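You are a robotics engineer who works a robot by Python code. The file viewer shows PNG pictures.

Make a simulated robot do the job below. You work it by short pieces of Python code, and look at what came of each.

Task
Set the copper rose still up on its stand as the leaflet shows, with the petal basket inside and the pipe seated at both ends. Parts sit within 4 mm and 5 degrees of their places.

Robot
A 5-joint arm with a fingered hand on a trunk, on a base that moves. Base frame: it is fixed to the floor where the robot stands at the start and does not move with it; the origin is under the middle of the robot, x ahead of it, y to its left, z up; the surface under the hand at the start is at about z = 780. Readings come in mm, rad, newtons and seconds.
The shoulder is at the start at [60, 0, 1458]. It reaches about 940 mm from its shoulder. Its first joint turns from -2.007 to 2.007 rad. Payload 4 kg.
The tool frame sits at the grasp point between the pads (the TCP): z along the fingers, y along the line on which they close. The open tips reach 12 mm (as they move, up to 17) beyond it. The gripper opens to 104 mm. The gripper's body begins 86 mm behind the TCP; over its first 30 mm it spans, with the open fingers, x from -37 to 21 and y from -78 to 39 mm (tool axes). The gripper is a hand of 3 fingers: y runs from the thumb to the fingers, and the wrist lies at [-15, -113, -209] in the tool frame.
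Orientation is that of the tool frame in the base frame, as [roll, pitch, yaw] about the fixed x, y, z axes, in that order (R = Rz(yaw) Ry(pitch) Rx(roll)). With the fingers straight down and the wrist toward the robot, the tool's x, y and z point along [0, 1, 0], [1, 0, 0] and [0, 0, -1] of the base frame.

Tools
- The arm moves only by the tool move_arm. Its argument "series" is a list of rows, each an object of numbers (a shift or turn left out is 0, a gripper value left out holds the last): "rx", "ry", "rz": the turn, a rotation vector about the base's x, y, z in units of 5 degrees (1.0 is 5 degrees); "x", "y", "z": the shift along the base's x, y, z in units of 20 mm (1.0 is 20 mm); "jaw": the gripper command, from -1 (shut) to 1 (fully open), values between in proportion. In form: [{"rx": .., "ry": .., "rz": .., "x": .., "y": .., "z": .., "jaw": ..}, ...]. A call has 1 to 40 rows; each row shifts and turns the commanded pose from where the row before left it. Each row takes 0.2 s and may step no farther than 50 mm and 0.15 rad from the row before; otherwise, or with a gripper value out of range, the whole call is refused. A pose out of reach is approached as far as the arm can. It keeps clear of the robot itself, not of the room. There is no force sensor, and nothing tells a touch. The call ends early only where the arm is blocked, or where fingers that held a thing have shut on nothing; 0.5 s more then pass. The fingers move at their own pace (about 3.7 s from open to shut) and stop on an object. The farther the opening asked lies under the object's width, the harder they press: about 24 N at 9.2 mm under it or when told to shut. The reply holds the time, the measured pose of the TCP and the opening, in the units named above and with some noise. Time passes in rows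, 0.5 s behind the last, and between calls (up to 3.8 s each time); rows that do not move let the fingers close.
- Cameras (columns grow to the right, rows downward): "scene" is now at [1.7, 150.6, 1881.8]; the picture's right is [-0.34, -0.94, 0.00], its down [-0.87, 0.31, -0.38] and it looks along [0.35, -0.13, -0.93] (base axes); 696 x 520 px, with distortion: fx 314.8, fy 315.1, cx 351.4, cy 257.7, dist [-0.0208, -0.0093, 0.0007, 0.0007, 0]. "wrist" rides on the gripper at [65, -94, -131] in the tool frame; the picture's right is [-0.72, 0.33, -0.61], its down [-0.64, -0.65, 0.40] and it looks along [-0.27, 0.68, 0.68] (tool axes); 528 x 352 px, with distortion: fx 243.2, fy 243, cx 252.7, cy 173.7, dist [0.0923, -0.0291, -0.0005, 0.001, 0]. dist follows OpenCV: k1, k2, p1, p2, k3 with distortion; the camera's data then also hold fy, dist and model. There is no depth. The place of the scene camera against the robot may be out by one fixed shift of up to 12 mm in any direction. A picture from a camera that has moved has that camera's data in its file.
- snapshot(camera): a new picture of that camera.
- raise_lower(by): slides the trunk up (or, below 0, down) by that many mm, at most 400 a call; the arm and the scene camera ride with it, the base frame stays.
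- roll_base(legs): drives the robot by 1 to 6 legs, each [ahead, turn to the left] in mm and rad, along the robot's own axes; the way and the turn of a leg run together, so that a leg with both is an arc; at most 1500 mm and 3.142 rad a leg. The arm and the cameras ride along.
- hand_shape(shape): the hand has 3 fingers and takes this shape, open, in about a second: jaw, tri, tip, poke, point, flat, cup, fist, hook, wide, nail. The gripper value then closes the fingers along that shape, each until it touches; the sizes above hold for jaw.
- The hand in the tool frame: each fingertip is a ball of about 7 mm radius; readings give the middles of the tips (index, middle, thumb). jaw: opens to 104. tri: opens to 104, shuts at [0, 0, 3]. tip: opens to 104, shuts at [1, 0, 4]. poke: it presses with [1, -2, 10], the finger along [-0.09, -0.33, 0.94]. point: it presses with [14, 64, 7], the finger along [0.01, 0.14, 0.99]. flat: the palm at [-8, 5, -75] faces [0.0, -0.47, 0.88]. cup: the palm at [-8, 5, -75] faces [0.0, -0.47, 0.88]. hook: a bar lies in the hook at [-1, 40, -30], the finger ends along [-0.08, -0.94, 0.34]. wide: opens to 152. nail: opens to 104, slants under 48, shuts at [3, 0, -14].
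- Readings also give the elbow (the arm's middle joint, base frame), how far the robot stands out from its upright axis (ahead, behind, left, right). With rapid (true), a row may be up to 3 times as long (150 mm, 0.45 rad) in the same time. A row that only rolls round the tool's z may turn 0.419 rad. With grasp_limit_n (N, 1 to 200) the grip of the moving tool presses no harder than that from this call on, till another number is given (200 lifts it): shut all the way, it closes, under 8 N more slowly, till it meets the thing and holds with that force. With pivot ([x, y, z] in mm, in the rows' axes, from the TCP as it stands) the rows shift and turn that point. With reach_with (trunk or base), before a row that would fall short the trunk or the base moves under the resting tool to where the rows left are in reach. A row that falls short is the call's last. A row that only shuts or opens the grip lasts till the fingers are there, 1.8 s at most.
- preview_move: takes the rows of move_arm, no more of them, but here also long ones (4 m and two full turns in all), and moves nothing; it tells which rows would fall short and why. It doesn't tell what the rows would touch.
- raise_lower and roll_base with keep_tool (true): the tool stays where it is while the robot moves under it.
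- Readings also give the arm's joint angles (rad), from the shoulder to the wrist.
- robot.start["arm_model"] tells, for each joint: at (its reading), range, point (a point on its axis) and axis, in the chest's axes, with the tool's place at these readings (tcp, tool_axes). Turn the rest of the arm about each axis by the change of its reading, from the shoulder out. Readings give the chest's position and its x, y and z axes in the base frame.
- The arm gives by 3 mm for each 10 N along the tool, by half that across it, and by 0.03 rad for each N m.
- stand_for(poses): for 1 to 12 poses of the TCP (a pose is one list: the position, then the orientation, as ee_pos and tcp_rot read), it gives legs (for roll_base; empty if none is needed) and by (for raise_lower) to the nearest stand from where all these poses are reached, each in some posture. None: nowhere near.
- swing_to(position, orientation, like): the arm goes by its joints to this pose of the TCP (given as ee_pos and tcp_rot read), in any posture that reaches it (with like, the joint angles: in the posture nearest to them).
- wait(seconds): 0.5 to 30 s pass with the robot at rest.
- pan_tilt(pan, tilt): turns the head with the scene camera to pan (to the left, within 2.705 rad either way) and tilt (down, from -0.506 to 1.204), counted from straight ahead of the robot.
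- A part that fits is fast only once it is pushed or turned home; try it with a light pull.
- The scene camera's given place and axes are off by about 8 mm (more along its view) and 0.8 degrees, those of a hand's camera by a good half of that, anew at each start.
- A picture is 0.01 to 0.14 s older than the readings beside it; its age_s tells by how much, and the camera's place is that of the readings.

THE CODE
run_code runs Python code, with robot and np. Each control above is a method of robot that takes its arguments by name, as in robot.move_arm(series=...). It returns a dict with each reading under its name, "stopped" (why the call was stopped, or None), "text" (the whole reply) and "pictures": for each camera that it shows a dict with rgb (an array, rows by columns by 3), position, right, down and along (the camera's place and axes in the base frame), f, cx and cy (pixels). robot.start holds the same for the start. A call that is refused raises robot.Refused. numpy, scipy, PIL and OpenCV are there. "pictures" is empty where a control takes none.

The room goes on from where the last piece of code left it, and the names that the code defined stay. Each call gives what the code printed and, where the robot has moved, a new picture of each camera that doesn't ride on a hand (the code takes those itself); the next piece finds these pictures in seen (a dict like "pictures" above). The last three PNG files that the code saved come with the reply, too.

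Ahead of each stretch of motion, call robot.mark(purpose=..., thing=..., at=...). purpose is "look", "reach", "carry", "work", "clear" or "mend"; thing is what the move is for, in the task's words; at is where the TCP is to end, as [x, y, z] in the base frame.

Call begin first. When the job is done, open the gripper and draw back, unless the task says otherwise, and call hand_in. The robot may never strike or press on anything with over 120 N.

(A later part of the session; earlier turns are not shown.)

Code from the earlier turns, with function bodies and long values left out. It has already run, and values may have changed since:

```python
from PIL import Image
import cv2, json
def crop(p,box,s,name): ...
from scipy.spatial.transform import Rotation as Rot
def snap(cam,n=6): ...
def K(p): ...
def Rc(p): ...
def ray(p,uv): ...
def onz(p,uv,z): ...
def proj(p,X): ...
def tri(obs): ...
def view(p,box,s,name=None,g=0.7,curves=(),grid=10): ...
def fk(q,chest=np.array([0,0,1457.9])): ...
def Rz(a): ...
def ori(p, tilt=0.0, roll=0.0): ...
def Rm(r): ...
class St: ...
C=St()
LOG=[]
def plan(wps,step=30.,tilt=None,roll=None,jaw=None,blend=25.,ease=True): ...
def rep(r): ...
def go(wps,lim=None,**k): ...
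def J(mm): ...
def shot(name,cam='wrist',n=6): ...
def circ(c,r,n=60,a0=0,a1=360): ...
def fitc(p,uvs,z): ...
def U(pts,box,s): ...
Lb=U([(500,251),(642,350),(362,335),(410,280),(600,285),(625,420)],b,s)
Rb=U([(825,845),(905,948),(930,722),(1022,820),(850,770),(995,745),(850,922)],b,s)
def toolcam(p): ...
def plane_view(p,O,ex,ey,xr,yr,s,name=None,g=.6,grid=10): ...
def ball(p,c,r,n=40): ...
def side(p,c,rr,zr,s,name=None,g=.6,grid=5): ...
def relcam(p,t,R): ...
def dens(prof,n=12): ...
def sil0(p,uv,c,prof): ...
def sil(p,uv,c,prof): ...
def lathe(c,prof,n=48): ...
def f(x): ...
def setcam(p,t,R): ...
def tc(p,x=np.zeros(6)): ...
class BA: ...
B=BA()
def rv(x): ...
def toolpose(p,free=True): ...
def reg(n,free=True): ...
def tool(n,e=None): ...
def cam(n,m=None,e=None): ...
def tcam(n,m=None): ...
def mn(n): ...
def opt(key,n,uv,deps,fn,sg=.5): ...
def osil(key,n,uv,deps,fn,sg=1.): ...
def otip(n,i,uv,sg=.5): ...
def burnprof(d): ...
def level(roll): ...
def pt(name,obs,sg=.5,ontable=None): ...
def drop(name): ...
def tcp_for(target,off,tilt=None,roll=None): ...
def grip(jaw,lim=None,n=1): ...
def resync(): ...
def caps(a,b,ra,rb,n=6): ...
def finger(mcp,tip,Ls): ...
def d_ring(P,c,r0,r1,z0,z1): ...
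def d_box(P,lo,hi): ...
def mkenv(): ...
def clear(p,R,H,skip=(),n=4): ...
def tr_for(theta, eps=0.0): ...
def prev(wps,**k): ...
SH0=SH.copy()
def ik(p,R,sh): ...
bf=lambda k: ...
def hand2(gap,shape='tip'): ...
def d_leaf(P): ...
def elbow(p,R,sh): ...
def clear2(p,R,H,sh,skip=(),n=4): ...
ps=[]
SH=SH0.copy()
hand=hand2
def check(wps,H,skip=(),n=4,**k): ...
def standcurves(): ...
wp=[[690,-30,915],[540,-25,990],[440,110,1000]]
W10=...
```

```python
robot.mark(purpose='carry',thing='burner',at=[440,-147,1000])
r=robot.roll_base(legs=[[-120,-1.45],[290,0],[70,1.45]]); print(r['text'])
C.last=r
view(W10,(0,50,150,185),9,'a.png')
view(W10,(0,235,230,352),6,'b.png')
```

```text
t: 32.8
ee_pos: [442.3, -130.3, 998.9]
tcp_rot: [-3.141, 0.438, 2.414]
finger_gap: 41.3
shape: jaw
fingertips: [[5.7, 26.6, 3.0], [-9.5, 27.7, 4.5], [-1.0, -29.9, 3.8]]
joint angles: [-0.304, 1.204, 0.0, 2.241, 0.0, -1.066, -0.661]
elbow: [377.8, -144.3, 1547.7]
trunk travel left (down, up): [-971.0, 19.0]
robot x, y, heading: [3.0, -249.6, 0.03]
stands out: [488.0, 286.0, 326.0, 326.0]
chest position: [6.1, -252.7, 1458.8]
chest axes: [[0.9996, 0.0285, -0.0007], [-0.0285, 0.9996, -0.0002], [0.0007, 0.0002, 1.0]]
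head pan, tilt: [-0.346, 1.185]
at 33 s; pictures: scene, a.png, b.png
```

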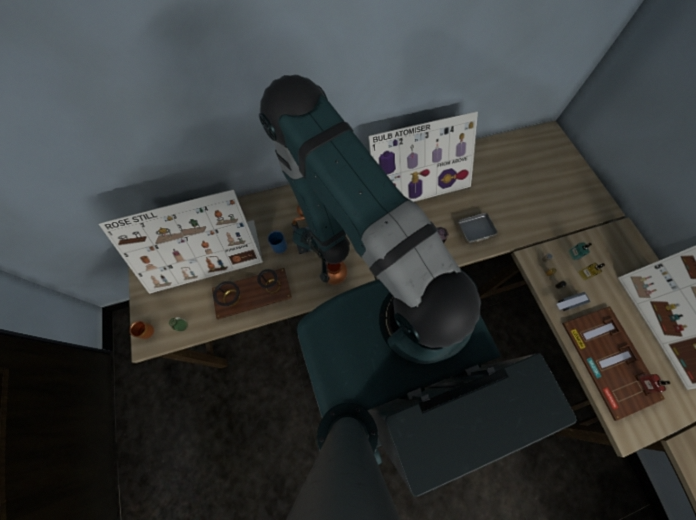

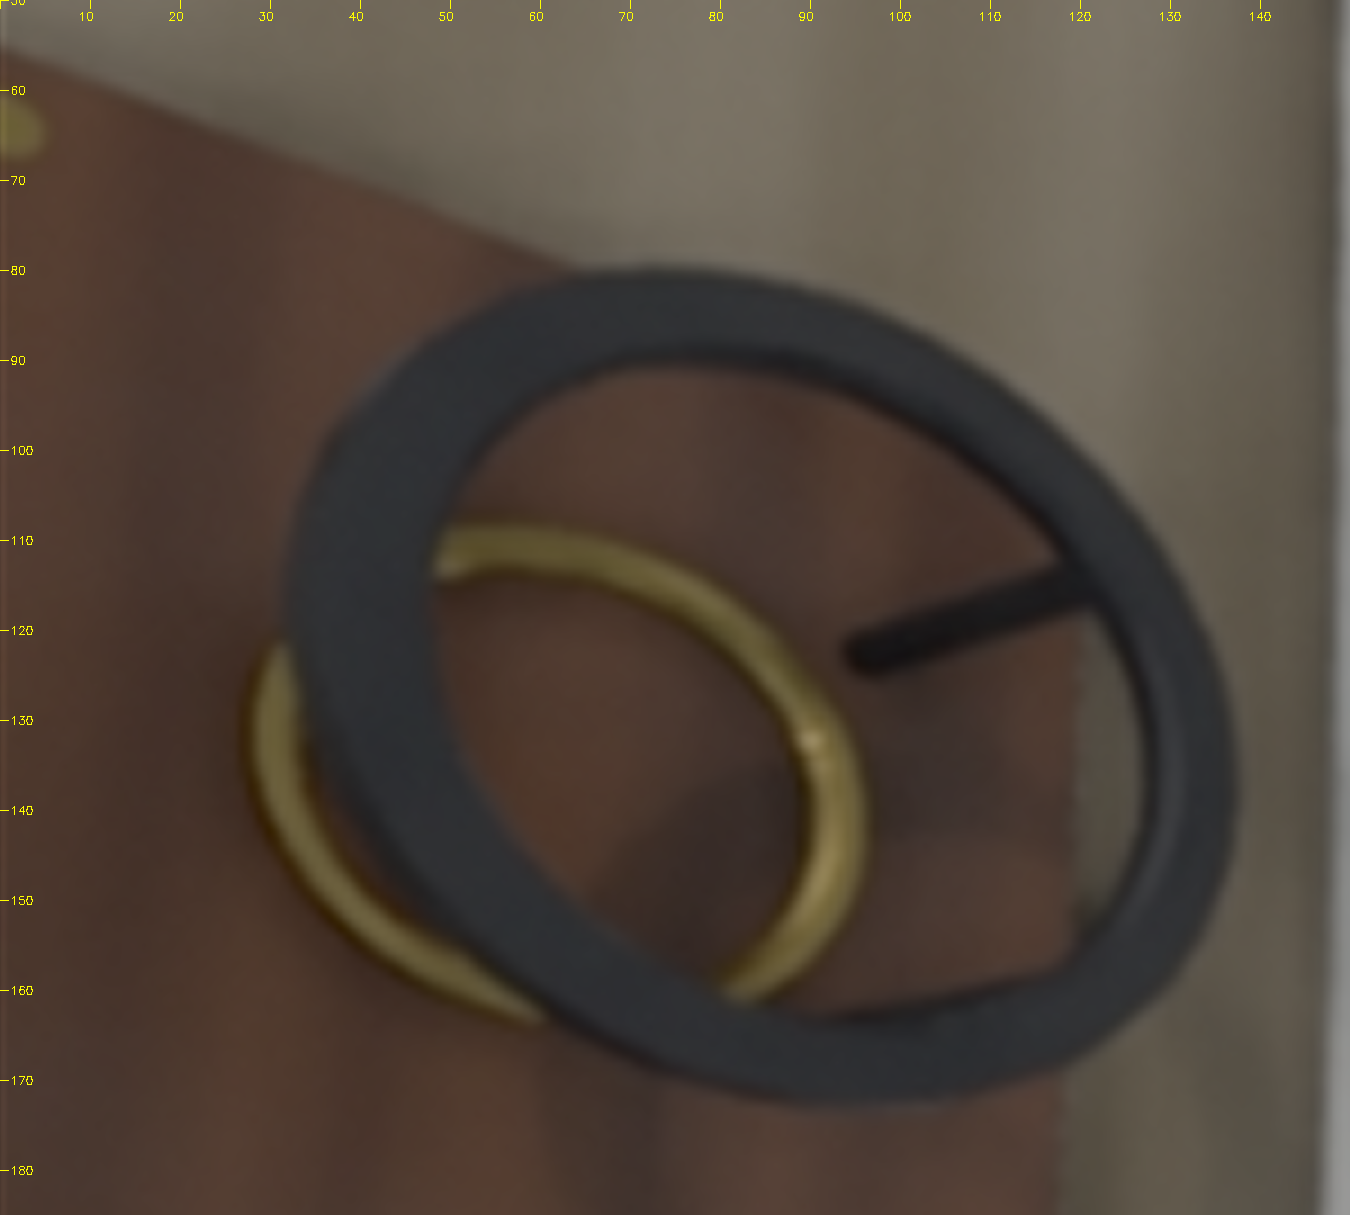

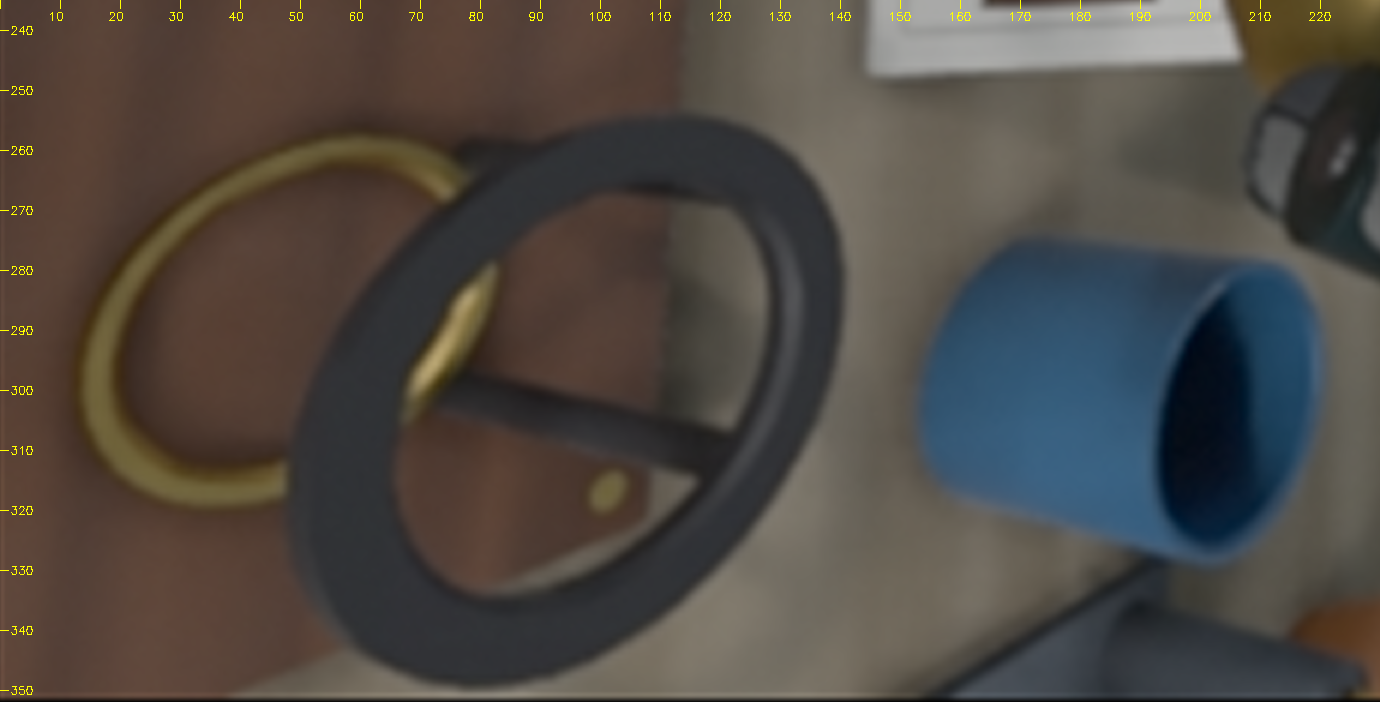

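```python
def fkr(r):
    f,Rf=fk(r['joint angles'],np.zeros(3)); A=np.array(r['chest axes']).T; return A@f+np.array(r['chest position']),A@Rf
def rep(r):
    C.last=r; LOG.append((C.p.copy(),C.R.copy(),{k:v for k,v in r.items() if k!='pictures'}))
    f,Rf=fkr(r)
    print('t',r['t'],'stop',r['stopped'],'cmd',C.p.round(1),'ee-cmd',(r['ee_pos']-C.p).round(1),'fk-cmd',(f-C.p).round(1),'gap',r['finger_gap'],'dR',np.degrees(Rot.from_matrix(Rm(r)@C.R.T).as_rotvec()).round(2),'q',r['joint angles'],'chest',r['chest position'])
def resync(keep=False):
    global SH
    r=C.last; SH=(np.array(r['chest position'])+60*np.array(r['chest axes'][0]))[:2]
    f,Rf=fkr(r); C.p=(f+np.array(r['ee_pos']))/2; q=r['joint angles']
    if not keep: C.roll=q[6]; C.tilt=2.4958-(q[1]+q[3]+q[5])
    C.R=ori(C.p,C.tilt,C.roll); rep(r)
resync(True)
W11=shot('W11'); reg('W11'); S11=shot('S11','scene'); reg('S11')
b=(0,50);s=9
fl=lambda k,dk,fn:([k,dk,'zb'],lambda c,d,z:((*c,z[0]),fn(d)))
osil('Lb','W10',U([(520,549),(650,580),(760,660),(838,830),(790,945),(272,740),(330,875),(430,962)],b,s),*fl('L','Ld',lambda d:[(d[3],3)]),.7)
osil('Lo','W10',U([(660,265),(900,322),(1110,490),(1239,770),(1170,990),(880,1105),(640,1063),(375,855),(283,600),(345,420),(480,310)],b,s),*fl('L','Ld',lambda d:[(d[1],d[0]-4),(d[1],d[0])]),.7)
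osil('Li','W10',U([(432,610),(480,460),(470,780),(600,920),(720,990)],b,s),*fl('L','Ld',lambda d:[(d[2],d[0])]),.7)
b=(0,235);s=6
osil('Rb','W10',U([(97,380),(130,280),(230,187),(360,150),(430,175),(125,460),(210,488),(460,320)],b,s),*fl('Rr','Rd',lambda d:[(d[3],3)]),.7)
osil('Ro','W10',U([(680,114),(800,165),(845,280),(780,480),(630,635),(480,688),(345,635),(286,490),(350,305),(500,175)],b,s),*fl('Rr','Rd',lambda d:[(d[1],d[0]-4),(d[1],d[0])]),.7)
osil('Ri','W10',U([(394,480),(425,565),(490,598),(510,255),(600,198)],b,s),*fl('Rr','Rd',lambda d:[(d[2],d[0])]),.7)
osil('Lb','W1',Lb,*fl('L','Ld',lambda d:[(d[3],3)]),.7); osil('Rb','W1',Rb,*fl('Rr','Rd',lambda d:[(d[3],3)]),.7)
pt('sD',dict(W10=U((607,492),b,s)),sg=.35); pt('sB',dict(W10=(1.3,64.2)),sg=.6); pt('leafbr',dict(W10=(144.8,247.8)),sg=.6)
pt('lfc',dict(W10=(192.7,235.2)),sg=.6); pt('lfd',dict(W10=(163.8,236)),sg=.6)
osil('bo','W10',U([(920,410),(945,315),(1030,238),(1150,250),(1265,261),(1323,355),(1285,490),(1205,566),(1070,532),(945,487)],b,s),['buck0','buckd','zt'],lambda c,d,z:((*c,z[0]),[(d[0],d[3]),(d[0],d[1])]))
B.solve(6); B.show(['mw','zt','zb','L','Rr','Ld','Rd','buck0','buckd','bask0','W10'],bad=1.3)
view(cam('W11'),(0,0,528,352),2.7,'a.png',grid=20,curves=[lathe((*B.v['buck0'],780),[(B.v['buckd'][0],B.v['buckd'][1])]),circ(B.v['coiltop'],8.5,20),circ(B.v['headtop'],8,20),circ(B.v['ps1'],3,12),circ(B.v['ps2'],3,12),circ(B.v['sD'],4,12)])
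```

```text
t 32.8 stop None cmd [ 442.6 -130.7  999.4] ee-cmd [-0.3  0.4 -0.5] fk-cmd [ 0.3 -0.4  0.5] gap 41.3 dR [-0.09 -0.05 -0.12] q [-0.304, 1.204, 0.0, 2.241, 0.0, -1.066, -0.661] chest [6.1, -252.7, 1458.8]
mw [-3.25  1.72 -1.9  -0.12  0.01  0.63] +- [0.4 0.6 0.6 0.1 0.1 0.1]
zt [780.47] +- [1.]
zb [789.52] +- [1.5]
L [421.98 200.59] +- [1.  0.6]
Rr [419.18  50.48] +- [0.9 0.5]
Ld [58.14 43.87 35.31 27.24] +- [0.7 0.3 0.3 0.2]
Rd [88.76 33.22 24.61 24.24] +- [0.7 0.2 0.2 0.2]
buck0 [570.77  -8.23] +- [0.9 0.5]
buckd [29.66 75.03 26.81  4.76] +- [0.3 1.2 0.3 1.6]
bask0 [778.39 121.67] +- [2.  0.8]
W10 [-0.06 -0.11 -0.18  0.03  0.03  0.01] +- [0.4 0.4 0.4 0.1 0.1 0.1]
at 33 s; pictures: a.png
```

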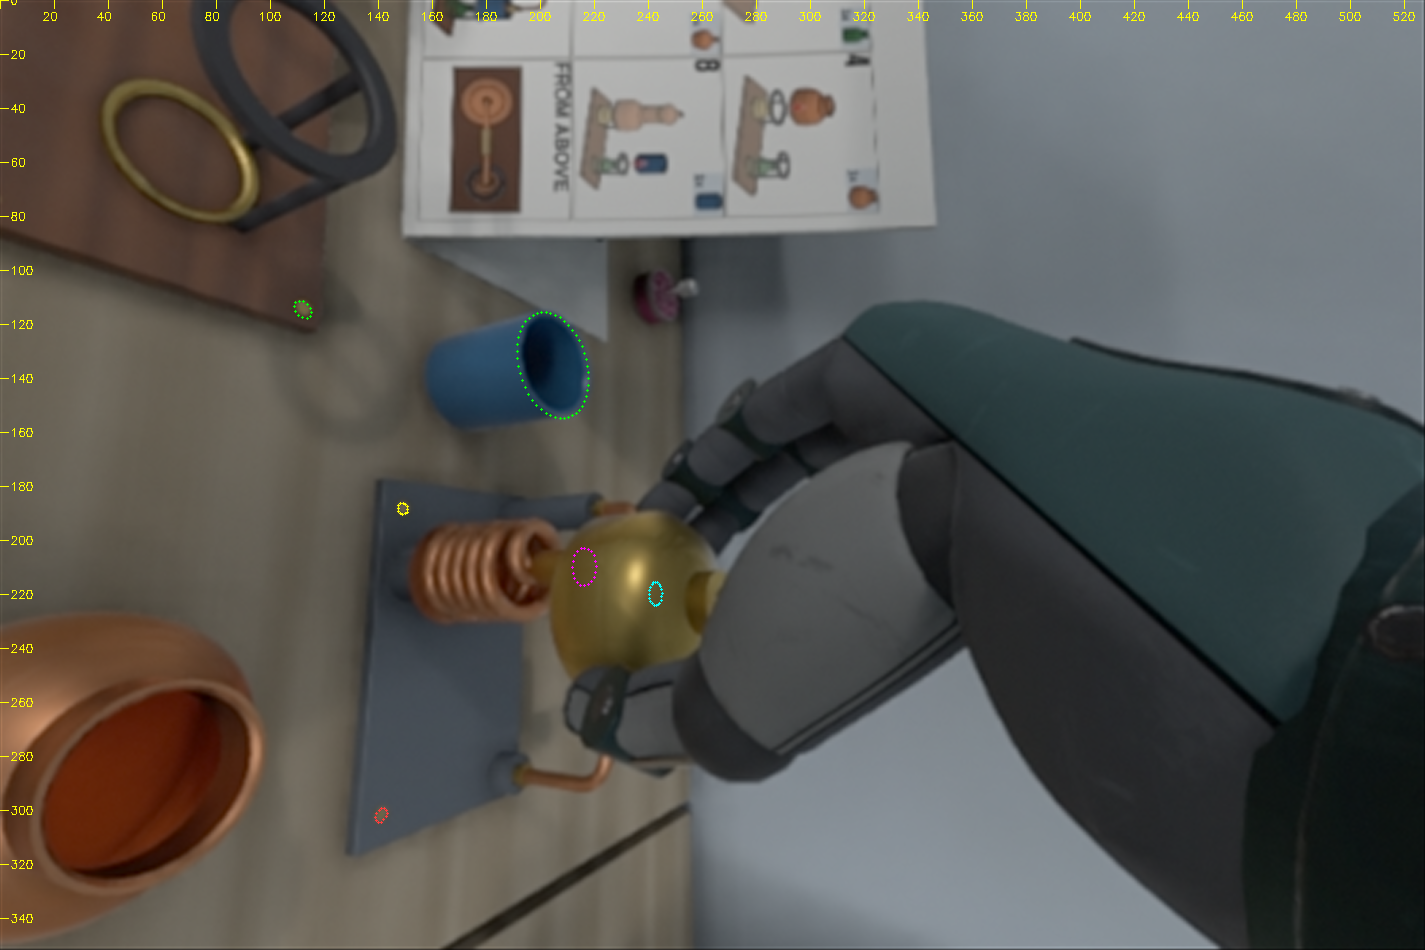

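```python
pt('sD',dict(W11=(111.8,114.3)),sg=.5); pt('ps1',dict(W11=(149.2,188.2)),sg=.5); pt('ps2',dict(W11=(141,301.7)),sg=.5); pt('leafbr',dict(W11=(149,87.7)),sg=.6); pt('lfc',dict(W11=(192.7,78.3)),sg=.6); pt('lfd',dict(W11=(166.3,78.3)),sg=.6); pt('lbase',dict(W11=(224.8,126.5)),sg=.8)
B.solve(3)
t8,R8=tool('W8'); offB=R8.T@(np.r_[B.v['burn0']+[-.5,0],B.v['zt'][0]]-t8); print('burner base in tool',offB)
RG=np.array([333.,168.])
p=tcp_for((*RG,780.4),offB); print(p)
robot.mark(purpose='carry',thing='burner',at=[float(v) for v in p])
check([p+[0,0,235]],hand(44,'jaw'))
print(clear(p,ori(p,C.tilt,C.roll),hand(70,'jaw')))
r=go(p+[0,0,235],step=32)
W12=shot('W12'); reg('W12')
r=robot.raise_lower(by=-215); C.last=r; resync(True); print(r['fingertips'])
W13=shot('W13'); reg('W13')
view(cam('W12'),(0,0,528,352),2.7,'a.png',grid=20,curves=standcurves())
view(cam('W13'),(0,0,528,352),2.7,'b.png',grid=20,curves=standcurves())
```

```text
burner base in tool [ 4.65349961 -0.91530281 15.75609451]
[330.58847806 168.99112932 796.64652506]
joints [ 1.09  2.03 -1.07] [ 1.21  2.25 -0.75]
    (99.9, 'index', 'coil', [441.0, -127.0, 1000.0])
    (100.0, 'middle', 'coil', [441.0, -127.0, 1000.0])
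    (121.2, 'index', 'Rrring', [405.0, -30.0, 1010.0])
    (124.6, 'thumb', 'pot', [441.0, -127.0, 1000.0])
[(3.5, 'index', 'table'), (6.4, 'thumb', 'table'), (10.7, 'middle', 'table'), (11.6, 'middle', 'board')]
t 35.8 stop None cmd [ 330.6  169.  1031.6] ee-cmd [-0.2 -0.6  1.1] fk-cmd [-1.2  0.5  1.3] gap 40.4 dR [ 0.09  0.25 -0.21] q [-0.998, 1.087, 0.0, 2.039, 0.0, -0.747, -0.656] chest [4.2, -251.7, 1458.1]
t 39.1 stop None cmd [328.1 169.3 818.4] ee-cmd [ 0.6 -0.4 -0.6] fk-cmd [-0.6  0.4  0.6] gap 40.4 dR [ 0.09  0.25 -0.15] q [-1.0, 1.087, 0.0, 2.039, 0.0, -0.747, -0.656] chest [3.2, -252.0, 1244.2]
[[5.7, 26.6, 3.0], [-10.1, 26.8, 4.2], [0.1, -30.4, 2.9]]
at 39 s; pictures: scene, a.png, b.png
```

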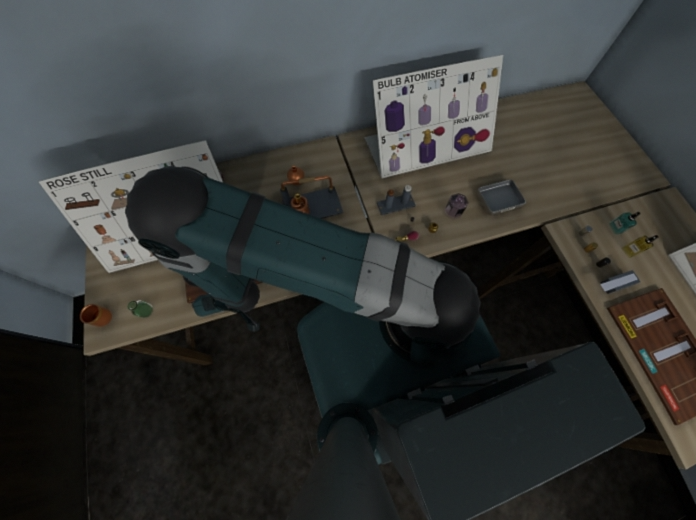

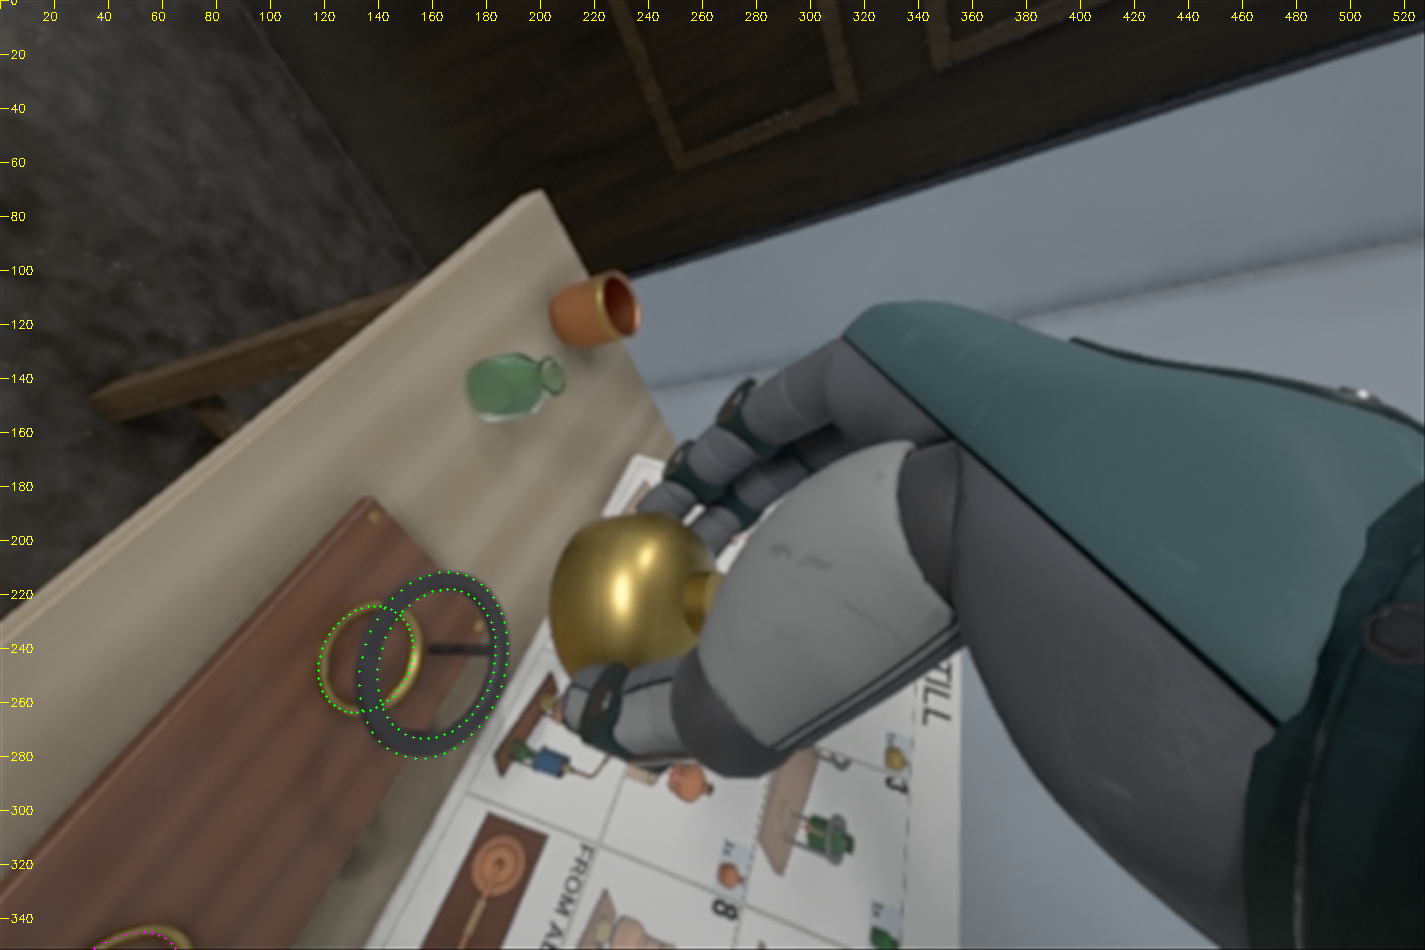

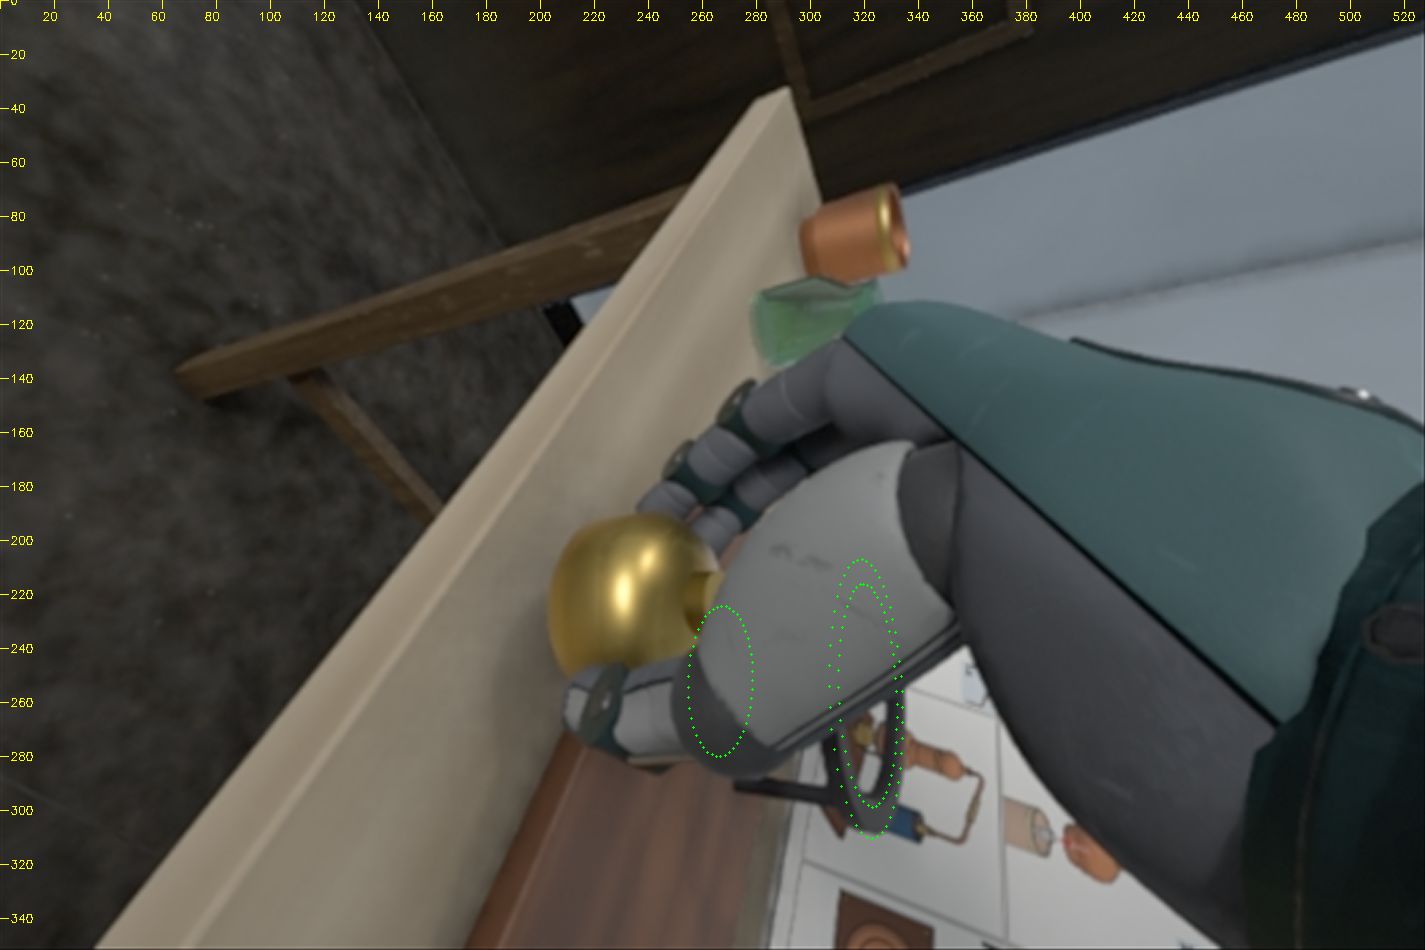

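```python
RG=np.array([331.,168.])
p=tcp_for((*RG,780.2),offB)
r=go(p,step=7)
r=grip(J(66))
W14=shot('W14'); reg('W14')
t,ro=tr_for(68); p=tcp_for((*RG,780.4+15.5),(-1.5,0,3.7),t,ro)
robot.mark(purpose='reach',thing='burner',at=[float(v) for v in p])
m=check([(C.p+p)/2+[0,0,3],p],hand(66,'jaw'),tilt=t,roll=ro,n=6)
cb=(*RG,780.4); d=B.v['burnd']; cv=[lathe(cb,[(d[0],2),(d[0],d[1])]),lathe(cb,[(8.5,d[2]),(8.5,d[3]),(2.5,d[4])],24)]
view(cam('W14'),(150,150,350,320),6,'a.png',curves=cv)
if m>1:
    r=go([(C.p+p)/2+[0,0,3],p],tilt=t,roll=ro); print(r['fingertips'])
    W15=shot('W15'); reg('W15')
    view(cam('W15'),(0,0,528,352),2.7,'b.png',grid=20,curves=cv+standcurves())
```

```text
t 40.2 stop None cmd [328.6 169.  796.4] ee-cmd [ 1.3  0.9 -0. ] fk-cmd [-0.3  0.2  1. ] gap 40.4 dR [ 0.03  0.08 -0.1 ] q [-0.998, 1.152, 0.0, 1.995, 0.0, -0.768, -0.656] chest [3.1, -252.1, 1244.3]
t 41.4 stop None cmd [328.6 169.  796.4] ee-cmd [ 2.3 -0.3 -1.1] fk-cmd [-0.2  0.4  0. ] gap 66.7 dR [ 0.03  0.08 -0.1 ] q [-0.998, 1.155, 0.0, 1.993, 0.0, -0.77, -0.656] chest [3.1, -252.0, 1244.2]
[[6.0, 39.6, 4.6], [-11.3, 40.4, 4.2], [-0.5, -41.6, 3.8]]
joints [ 1.17  1.96 -1.56] [ 1.48  2.04 -0.83]
    (1.8, 'index', 'table', [327.0, 166.0, 796.0])
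    (6.0, 'thumb', 'table', [328.0, 169.0, 797.0])
    (8.4, 'thumb', 'board', [327.0, 166.0, 796.0])
    (12.0, 'middle', 'table', [329.0, 169.0, 797.0])
    (15.5, 'middle', 'board', [329.0, 169.0, 797.0])
    (21.7, 'thenar', 'table', [327.0, 166.0, 796.0])
t 43.7 stop None cmd [327.3 166.5 795.9] ee-cmd [ 0.1 -1.  -1.2] fk-cmd [-0.2 -0.3  0.9] gap 66.8 dR [ 0.04 -0.18  0.06] q [-1.04, 1.478, 0.0, 1.958, 0.0, -1.566, -1.335] chest [3.1, -252.1, 1244.2]
[[6.0, 39.6, 4.6], [-10.7, 40.9, 3.8], [-0.5, -41.6, 3.8]]
at 44 s; pictures: scene, a.png, b.png
```

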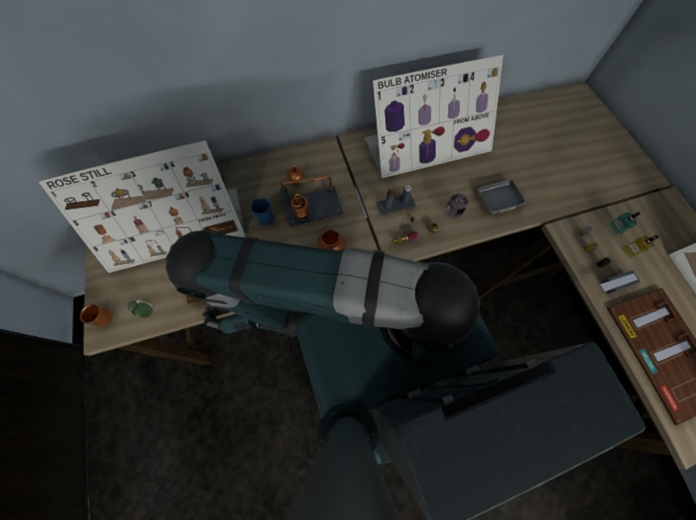

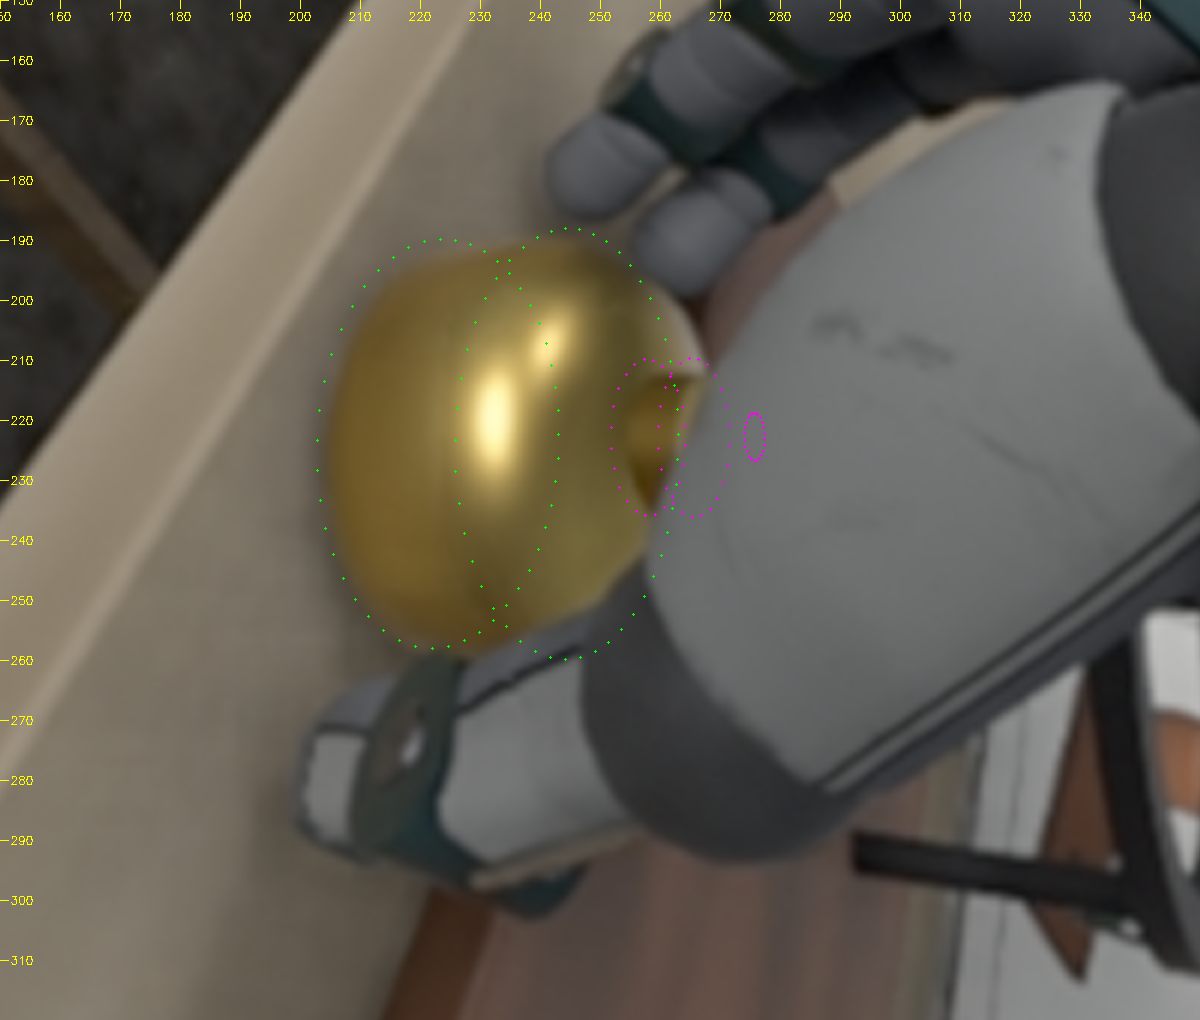

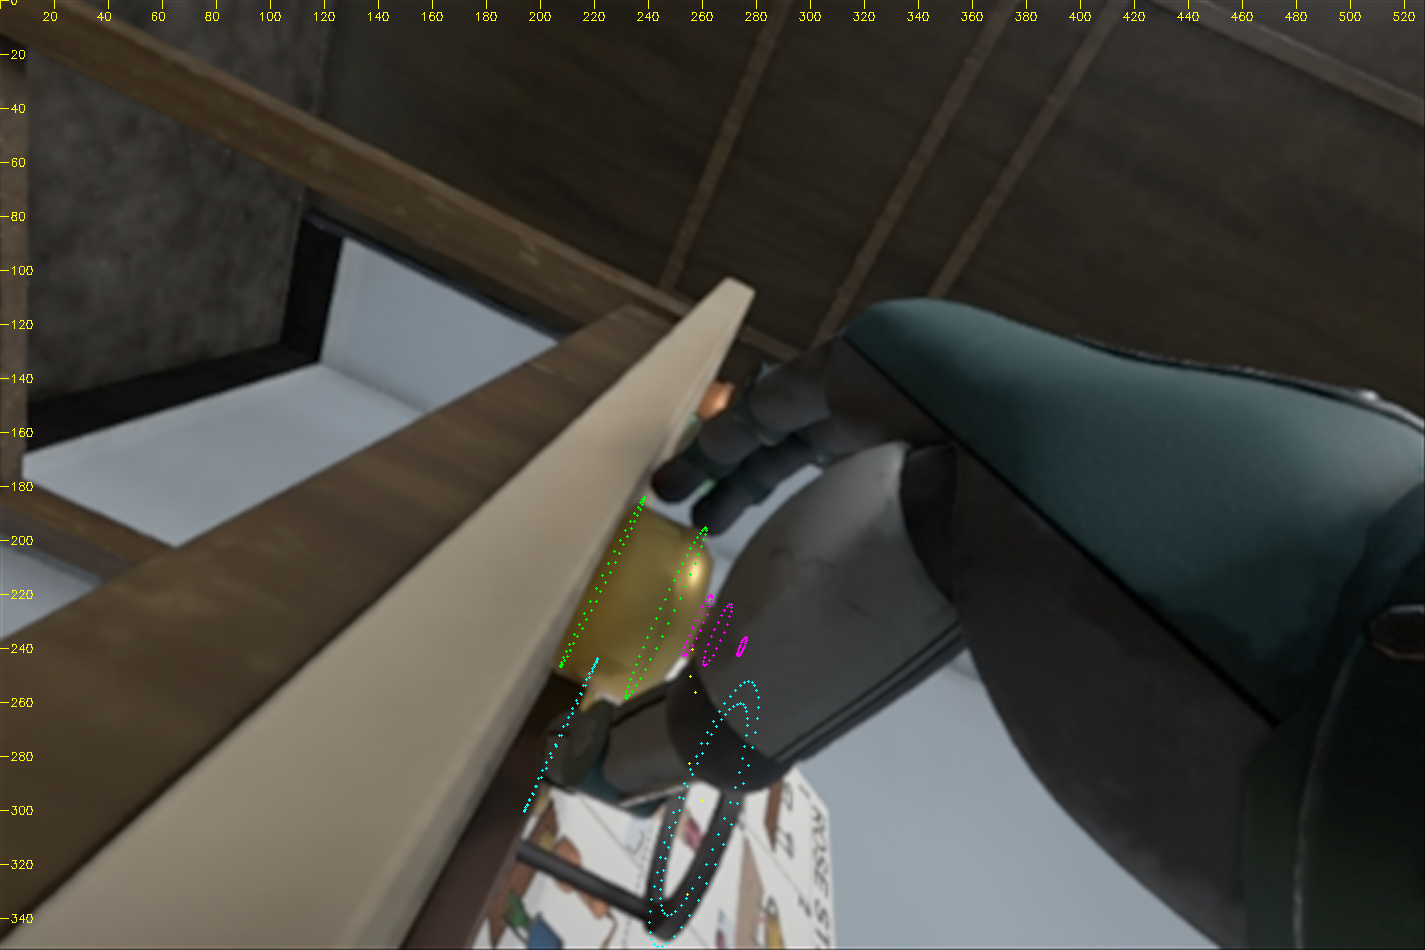

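```python
view(cam('W15'),(170,165,310,352),7,'a.png',g=.55)
view(W12,(105,170,205,295),9,'b.png')
a=view(W12,(165,90,250,165),8); b=view(W13,(270,62,355,137),8); Image.fromarray(np.hstack([a,b])).save('c.png')
```

```text
at 44 s; pictures: a.png, b.png, c.png
```

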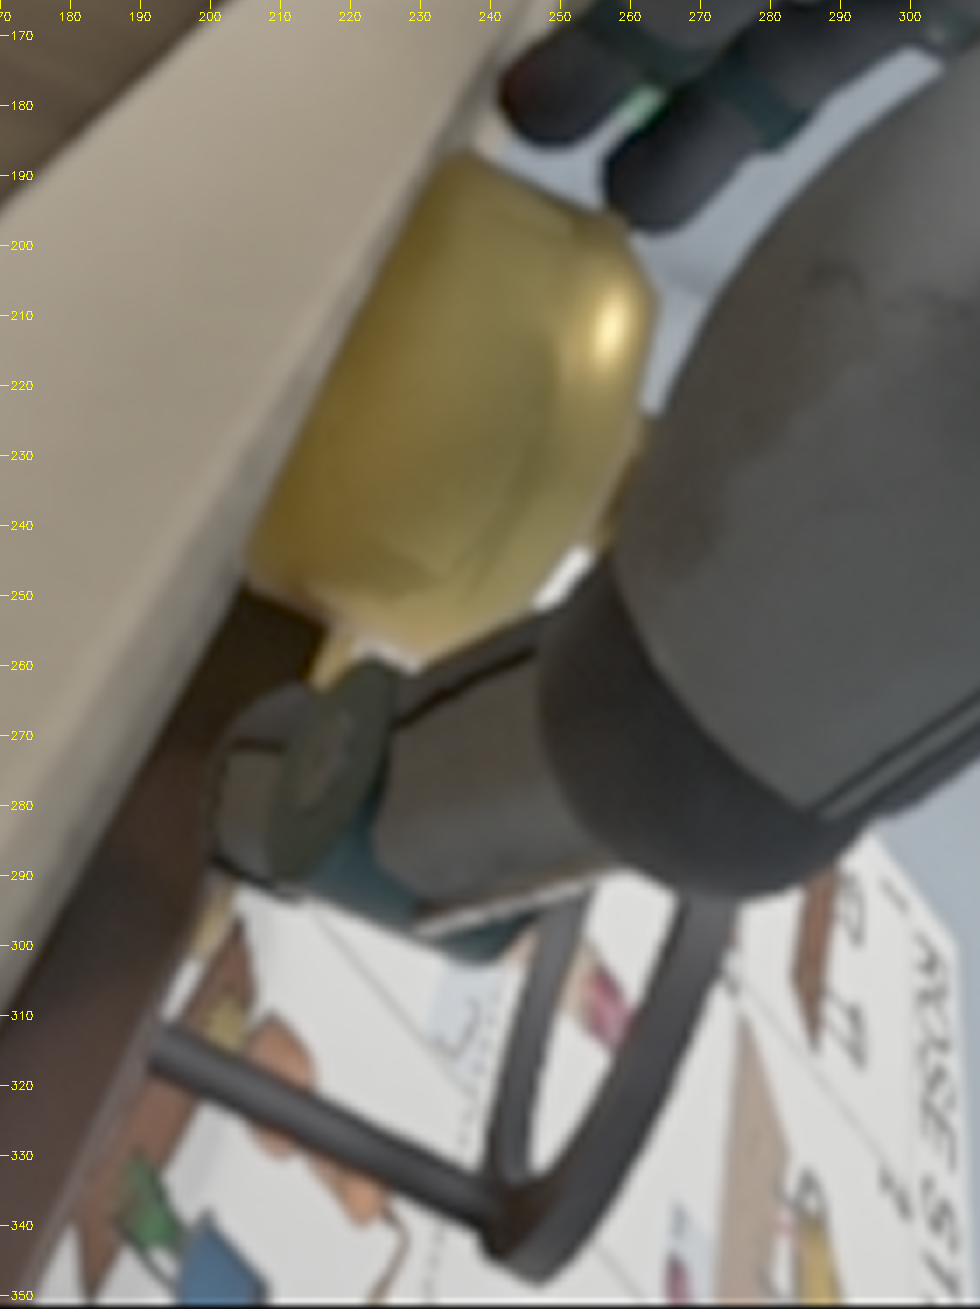

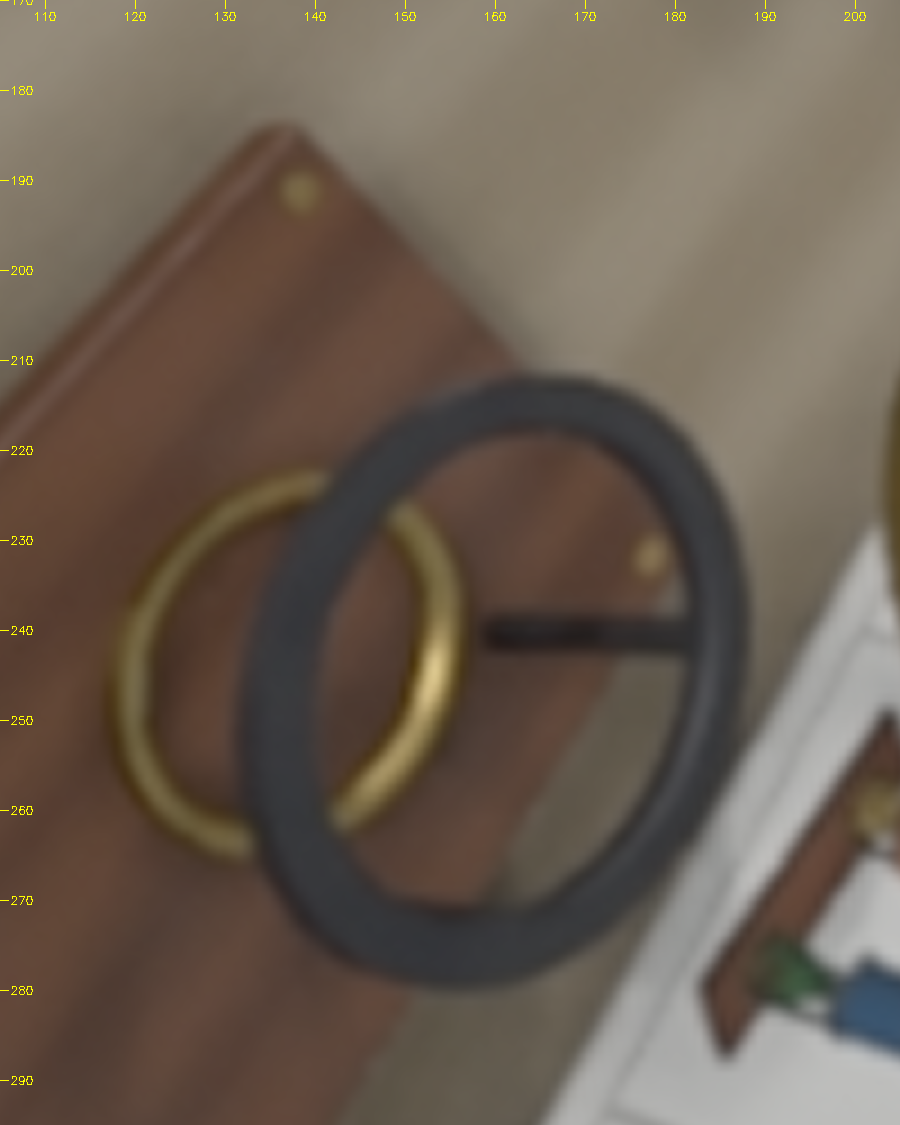

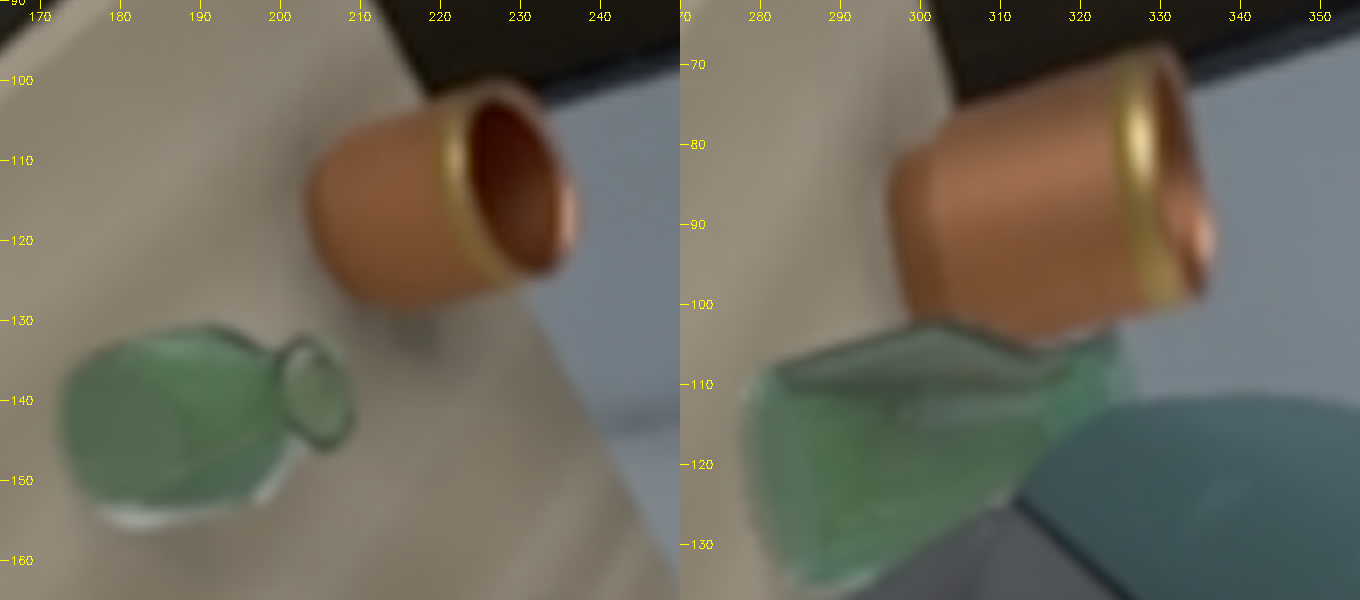

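```python
def lathe(c,prof,n=48,R=None):
    P=np.vstack([circ((0,0,z),r,n) for r,z in prof])
    return (P if R is None else P@R.T)+np.array(c)
def hulls(p,c,prof,R=None,n=64):
    uv=proj(p,lathe(c,prof,n,R)).astype(np.float32)
    return [cv2.convexHull(uv[i*n:(i+2)*n]) for i in range(max(1,len(prof)-1))]
def sil(p,uv,c,prof,R=None):
    hs=hulls(p,c,prof,R)
    return np.array([min(-cv2.pointPolygonTest(h,(float(q[0]),float(q[1])),True) for h in hs) for q in uv])
def outline(p,c,prof,R=None,step=1.5):
    hs=hulls(p,c,prof,R); out=[]
    for i,h in enumerate(hs):
        q=h[:,0].astype(float); q=np.vstack([q,q[:1]]); L=np.r_[0,np.cumsum(np.linalg.norm(np.diff(q,axis=0),axis=1))]
        for s_ in np.arange(0,L[-1],step):
            x=(np.interp(s_,L,q[:,0]),np.interp(s_,L,q[:,1]))
            if all(cv2.pointPolygonTest(g,x,True)<0.05 for j,g in enumerate(hs) if j!=i): out.append(x)
    return p['position']+ray(p,np.array(out))*200
b=(105,170);s=9
osil('Lb','W12',U([(310,485),(200,540),(133,690),(160,790),(230,838),(365,795),(432,690),(437,580),(402,517)],b,s),*fl('L','Ld',lambda d:[(d[3],3)]),.7)
osil('Lo','W12',U([(545,374),(680,430),(749,610),(705,830),(600,945),(460,991),(320,940),(236,740),(270,570),(400,420)],b,s),*fl('L','Ld',lambda d:[(d[1],d[0]-4),(d[1],d[0])]),.7)
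pt('sB',dict(W12=U((300,191),b,s)),sg=.35); pt('sA',dict(W12=U((651,556),b,s)),sg=.35); pt('leafbl',dict(W12=(236,168)),sg=.7)
b=(170,165);s=7
osil('Lo','W15',U([(540,1284),(600,1225),(680,1075),(735,930),(485,1150),(505,1000),(478,1240)],b,s),*fl('L','Ld',lambda d:[(d[1],d[0]-4),(d[1],d[0])]),.7)
pt('tcorner',dict(W12=(200.5,70),W13=(292.5,32),W15=(279.7,108)),sg=.7,ontable=(0,.7))
def burnprof(d): return [(d[0]-2,0),(d[0],2),(d[0],d[1]),(d[0]-6,d[2]-3.5),(d[5],d[2])]
B.var('burn1',RG)
dp=['burn1','burnd','zt']
osil('burn','W15',U([(480,157),(540,185),(605,212),(635,255),(657,300),(648,380),(435,175),(370,300),(300,440),(250,545),(280,595),(340,620),(400,642),(500,615),(560,565)],b,s),dp,bf(burnprof),.8)
osil('burn','W14',U([(322,450),(345,335),(410,262),(490,243),(570,238),(650,290),(700,350),(345,585),(430,655),(500,650)],(150,150),6),dp,bf(burnprof),.8)
otip('W14',0,(249.5,178.2),.5); otip('W14',1,(264.2,191),.5); otip('W15',0,(249.6,177.8),.5)
B.var('flask0',[381,389]); B.var('flaskd',[21,30,11,49,61],[2,3,2,3,3])
def flaskprof(d): return [(d[0]-2,0),(d[0],3),(d[0],d[1]),(d[2],d[3]),(d[2],d[4])]
dp=['flask0','flaskd','zt']
osil('fl','W12',U([(57,415),(75,355),(140,333),(200,323),(250,342),(305,334),(356,410),(330,452),(285,480),(255,510),(200,520),(135,532),(75,485)],(165,90),8),dp,bf(flaskprof),.8)
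osil('fl','W13',U([(62,420),(100,362),(180,337),(255,315),(310,335),(360,350),(425,330),(455,385),(85,540),(140,593),(195,570)],(270,62),8),dp,bf(flaskprof),.8)
B.var('col0',[399,505]); B.var('cold',[26,62,22,10],[2,4,1.5,3])
def colprof(d): return [(d[2]-1,0),(d[2],d[3]),(d[0],d[3]),(d[0],d[1])]
dp=['col0','cold','zt']
osil('col','W12',U([(305,205),(345,130),(420,100),(495,77),(555,125),(580,210),(545,277),(470,298),(395,315),(330,275)],(165,90),8),dp,bf(colprof),.8)
osil('col','W13',U([(207,200),(222,290),(275,115),(370,78),(480,44),(515,140),(538,240),(520,298),(440,322),(225,150)],(270,62),8),dp,bf(colprof),.8)
B.var('baskd',[22.6,22.4,6.8,52.9,40],[2,2,1,2,2])
B.solve(6); B.show(['mw','zt','zb','L','Rr','Ld','Rd','burn1','burnd','flask0','flaskd','col0','cold','bask0','baskd','W12','W13','W14','W15'],bad=1.3)
print(tool('W15')[0]-C.p)
```

```text
mw [-3.06  1.2  -2.32 -0.11  0.01  0.7 ] +- [0.4 0.5 0.4 0.1 0.1 0.1]
zt [780.25] +- [0.5]
zb [790.46] +- [0.7]
L [421.32 200.58] +- [0.5 0.4]
Rr [418.38  50.62] +- [0.5 0.4]
Ld [58.17 43.88 35.35 27.17] +- [0.5 0.2 0.3 0.2]
Rd [88.63 33.2  24.59 24.23] +- [0.7 0.2 0.2 0.2]
burn1 [333.13 168.32] +- [0.7 0.8]
burnd [23.84 20.24 29.49 35.27 42.45  7.81] +- [0.2 0.7 0.4 0.8 0.7 0.5]
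flask0 [379.83 387.72] +- [0.9 1.3]
flaskd [21.77 32.04 12.45 48.41 61.05] +- [0.5 2.1 0.6 2.4 1. ]
col0 [393.53 504.6 ] +- [1.3 2.1]
cold [26.17 57.98 22.26  9.74] +- [0.5 1.1 1.  2.8]
bask0 [778.71 121.78] +- [1.4 0.7]
baskd [22.65 22.66  6.59 53.14 40.04] +- [0.4 0.7 0.4 0.5 0.7]
W12 [-0.12 -0.03 -0.15 -0.01  0.04 -0.03] +- [0.4 0.4 0.5 0.1 0.1 0.1]
W13 [ 0.15 -0.12  0.12  0.03 -0.01 -0.02] +- [0.4 0.5 0.4 0.1 0.1 0.1]
W14 [ 0.26  0.17  0.09 -0.01  0.01  0.  ] +- [0.4 0.5 0.5 0.1 0.1 0.1]
W15 [-0.17 -0.29 -0.09  0.03 -0.02  0.01] +- [0.4 0.4 0.4 0.1 0.1 0.1]
  BAD ('tip', 'W3', 0) [ 1.6 -1. ]
  BAD ('Lo', 'W15') [-0.9  0.3  0.9  1.  -0.2  3.  -0.1]
  BAD ('tip', 'W14', 0) [-0.7  2.4]
  BAD ('tip', 'W15', 0) [-0.9  3.2]
[ 0.90413086 -0.18830674 -0.76493441]
at 44 s; pictures: none, as the robot has not moved
```

```python
r=grip(-1,12)
W16=shot('W16'); reg('W16')
robot.mark(purpose='carry',thing='burner',at=[417,199,806])
r=go(C.p+[0,0,18],step=7); print(r['fingertips'])
W17=shot('W17'); reg('W17')
t_,R_=tool('W15'); cB=R_.T@(np.r_[B.v['burn1'],B.v['zt'][0]]-t_); RB=R_.T
ims=[view(tcam(n),(190,165,290,285),7,None,g=.55,curves=[outline(tcam(n),cB,burnprof(B.v['burnd']),RB)]) for n in('W16','W17')]
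Image.fromarray(np.hstack(ims)).save('a.png')
```

```text
t 45.2 stop None cmd [327.3 166.5 795.9] ee-cmd [ 0.3 -0.8 -1. ] fk-cmd [-0.2 -0.2  0.5] gap 41.8 dR [ 0.1  -0.16  0.11] q [-1.04, 1.477, 0.0, 1.958, 0.0, -1.562, -1.333] chest [3.1, -252.1, 1244.2]
[[6.2, 26.5, 3.9], [-11.2, 25.7, 4.0], [-0.1, -30.5, 2.5]]
t 46.4 stop None cmd [327.3 166.5 813.9] ee-cmd [ 1.3  1.  -0.9] fk-cmd [-0.   0.4  0.2] gap 41.3 dR [ 0.06 -0.05  0.11] q [-1.04, 1.424, 0.0, 2.009, 0.0, -1.559, -1.333] chest [3.1, -251.9, 1244.2]
[[6.2, 26.5, 3.9], [-11.2, 25.7, 4.0], [-0.1, -30.5, 2.5]]
at 46 s; pictures: scene, a.png
```

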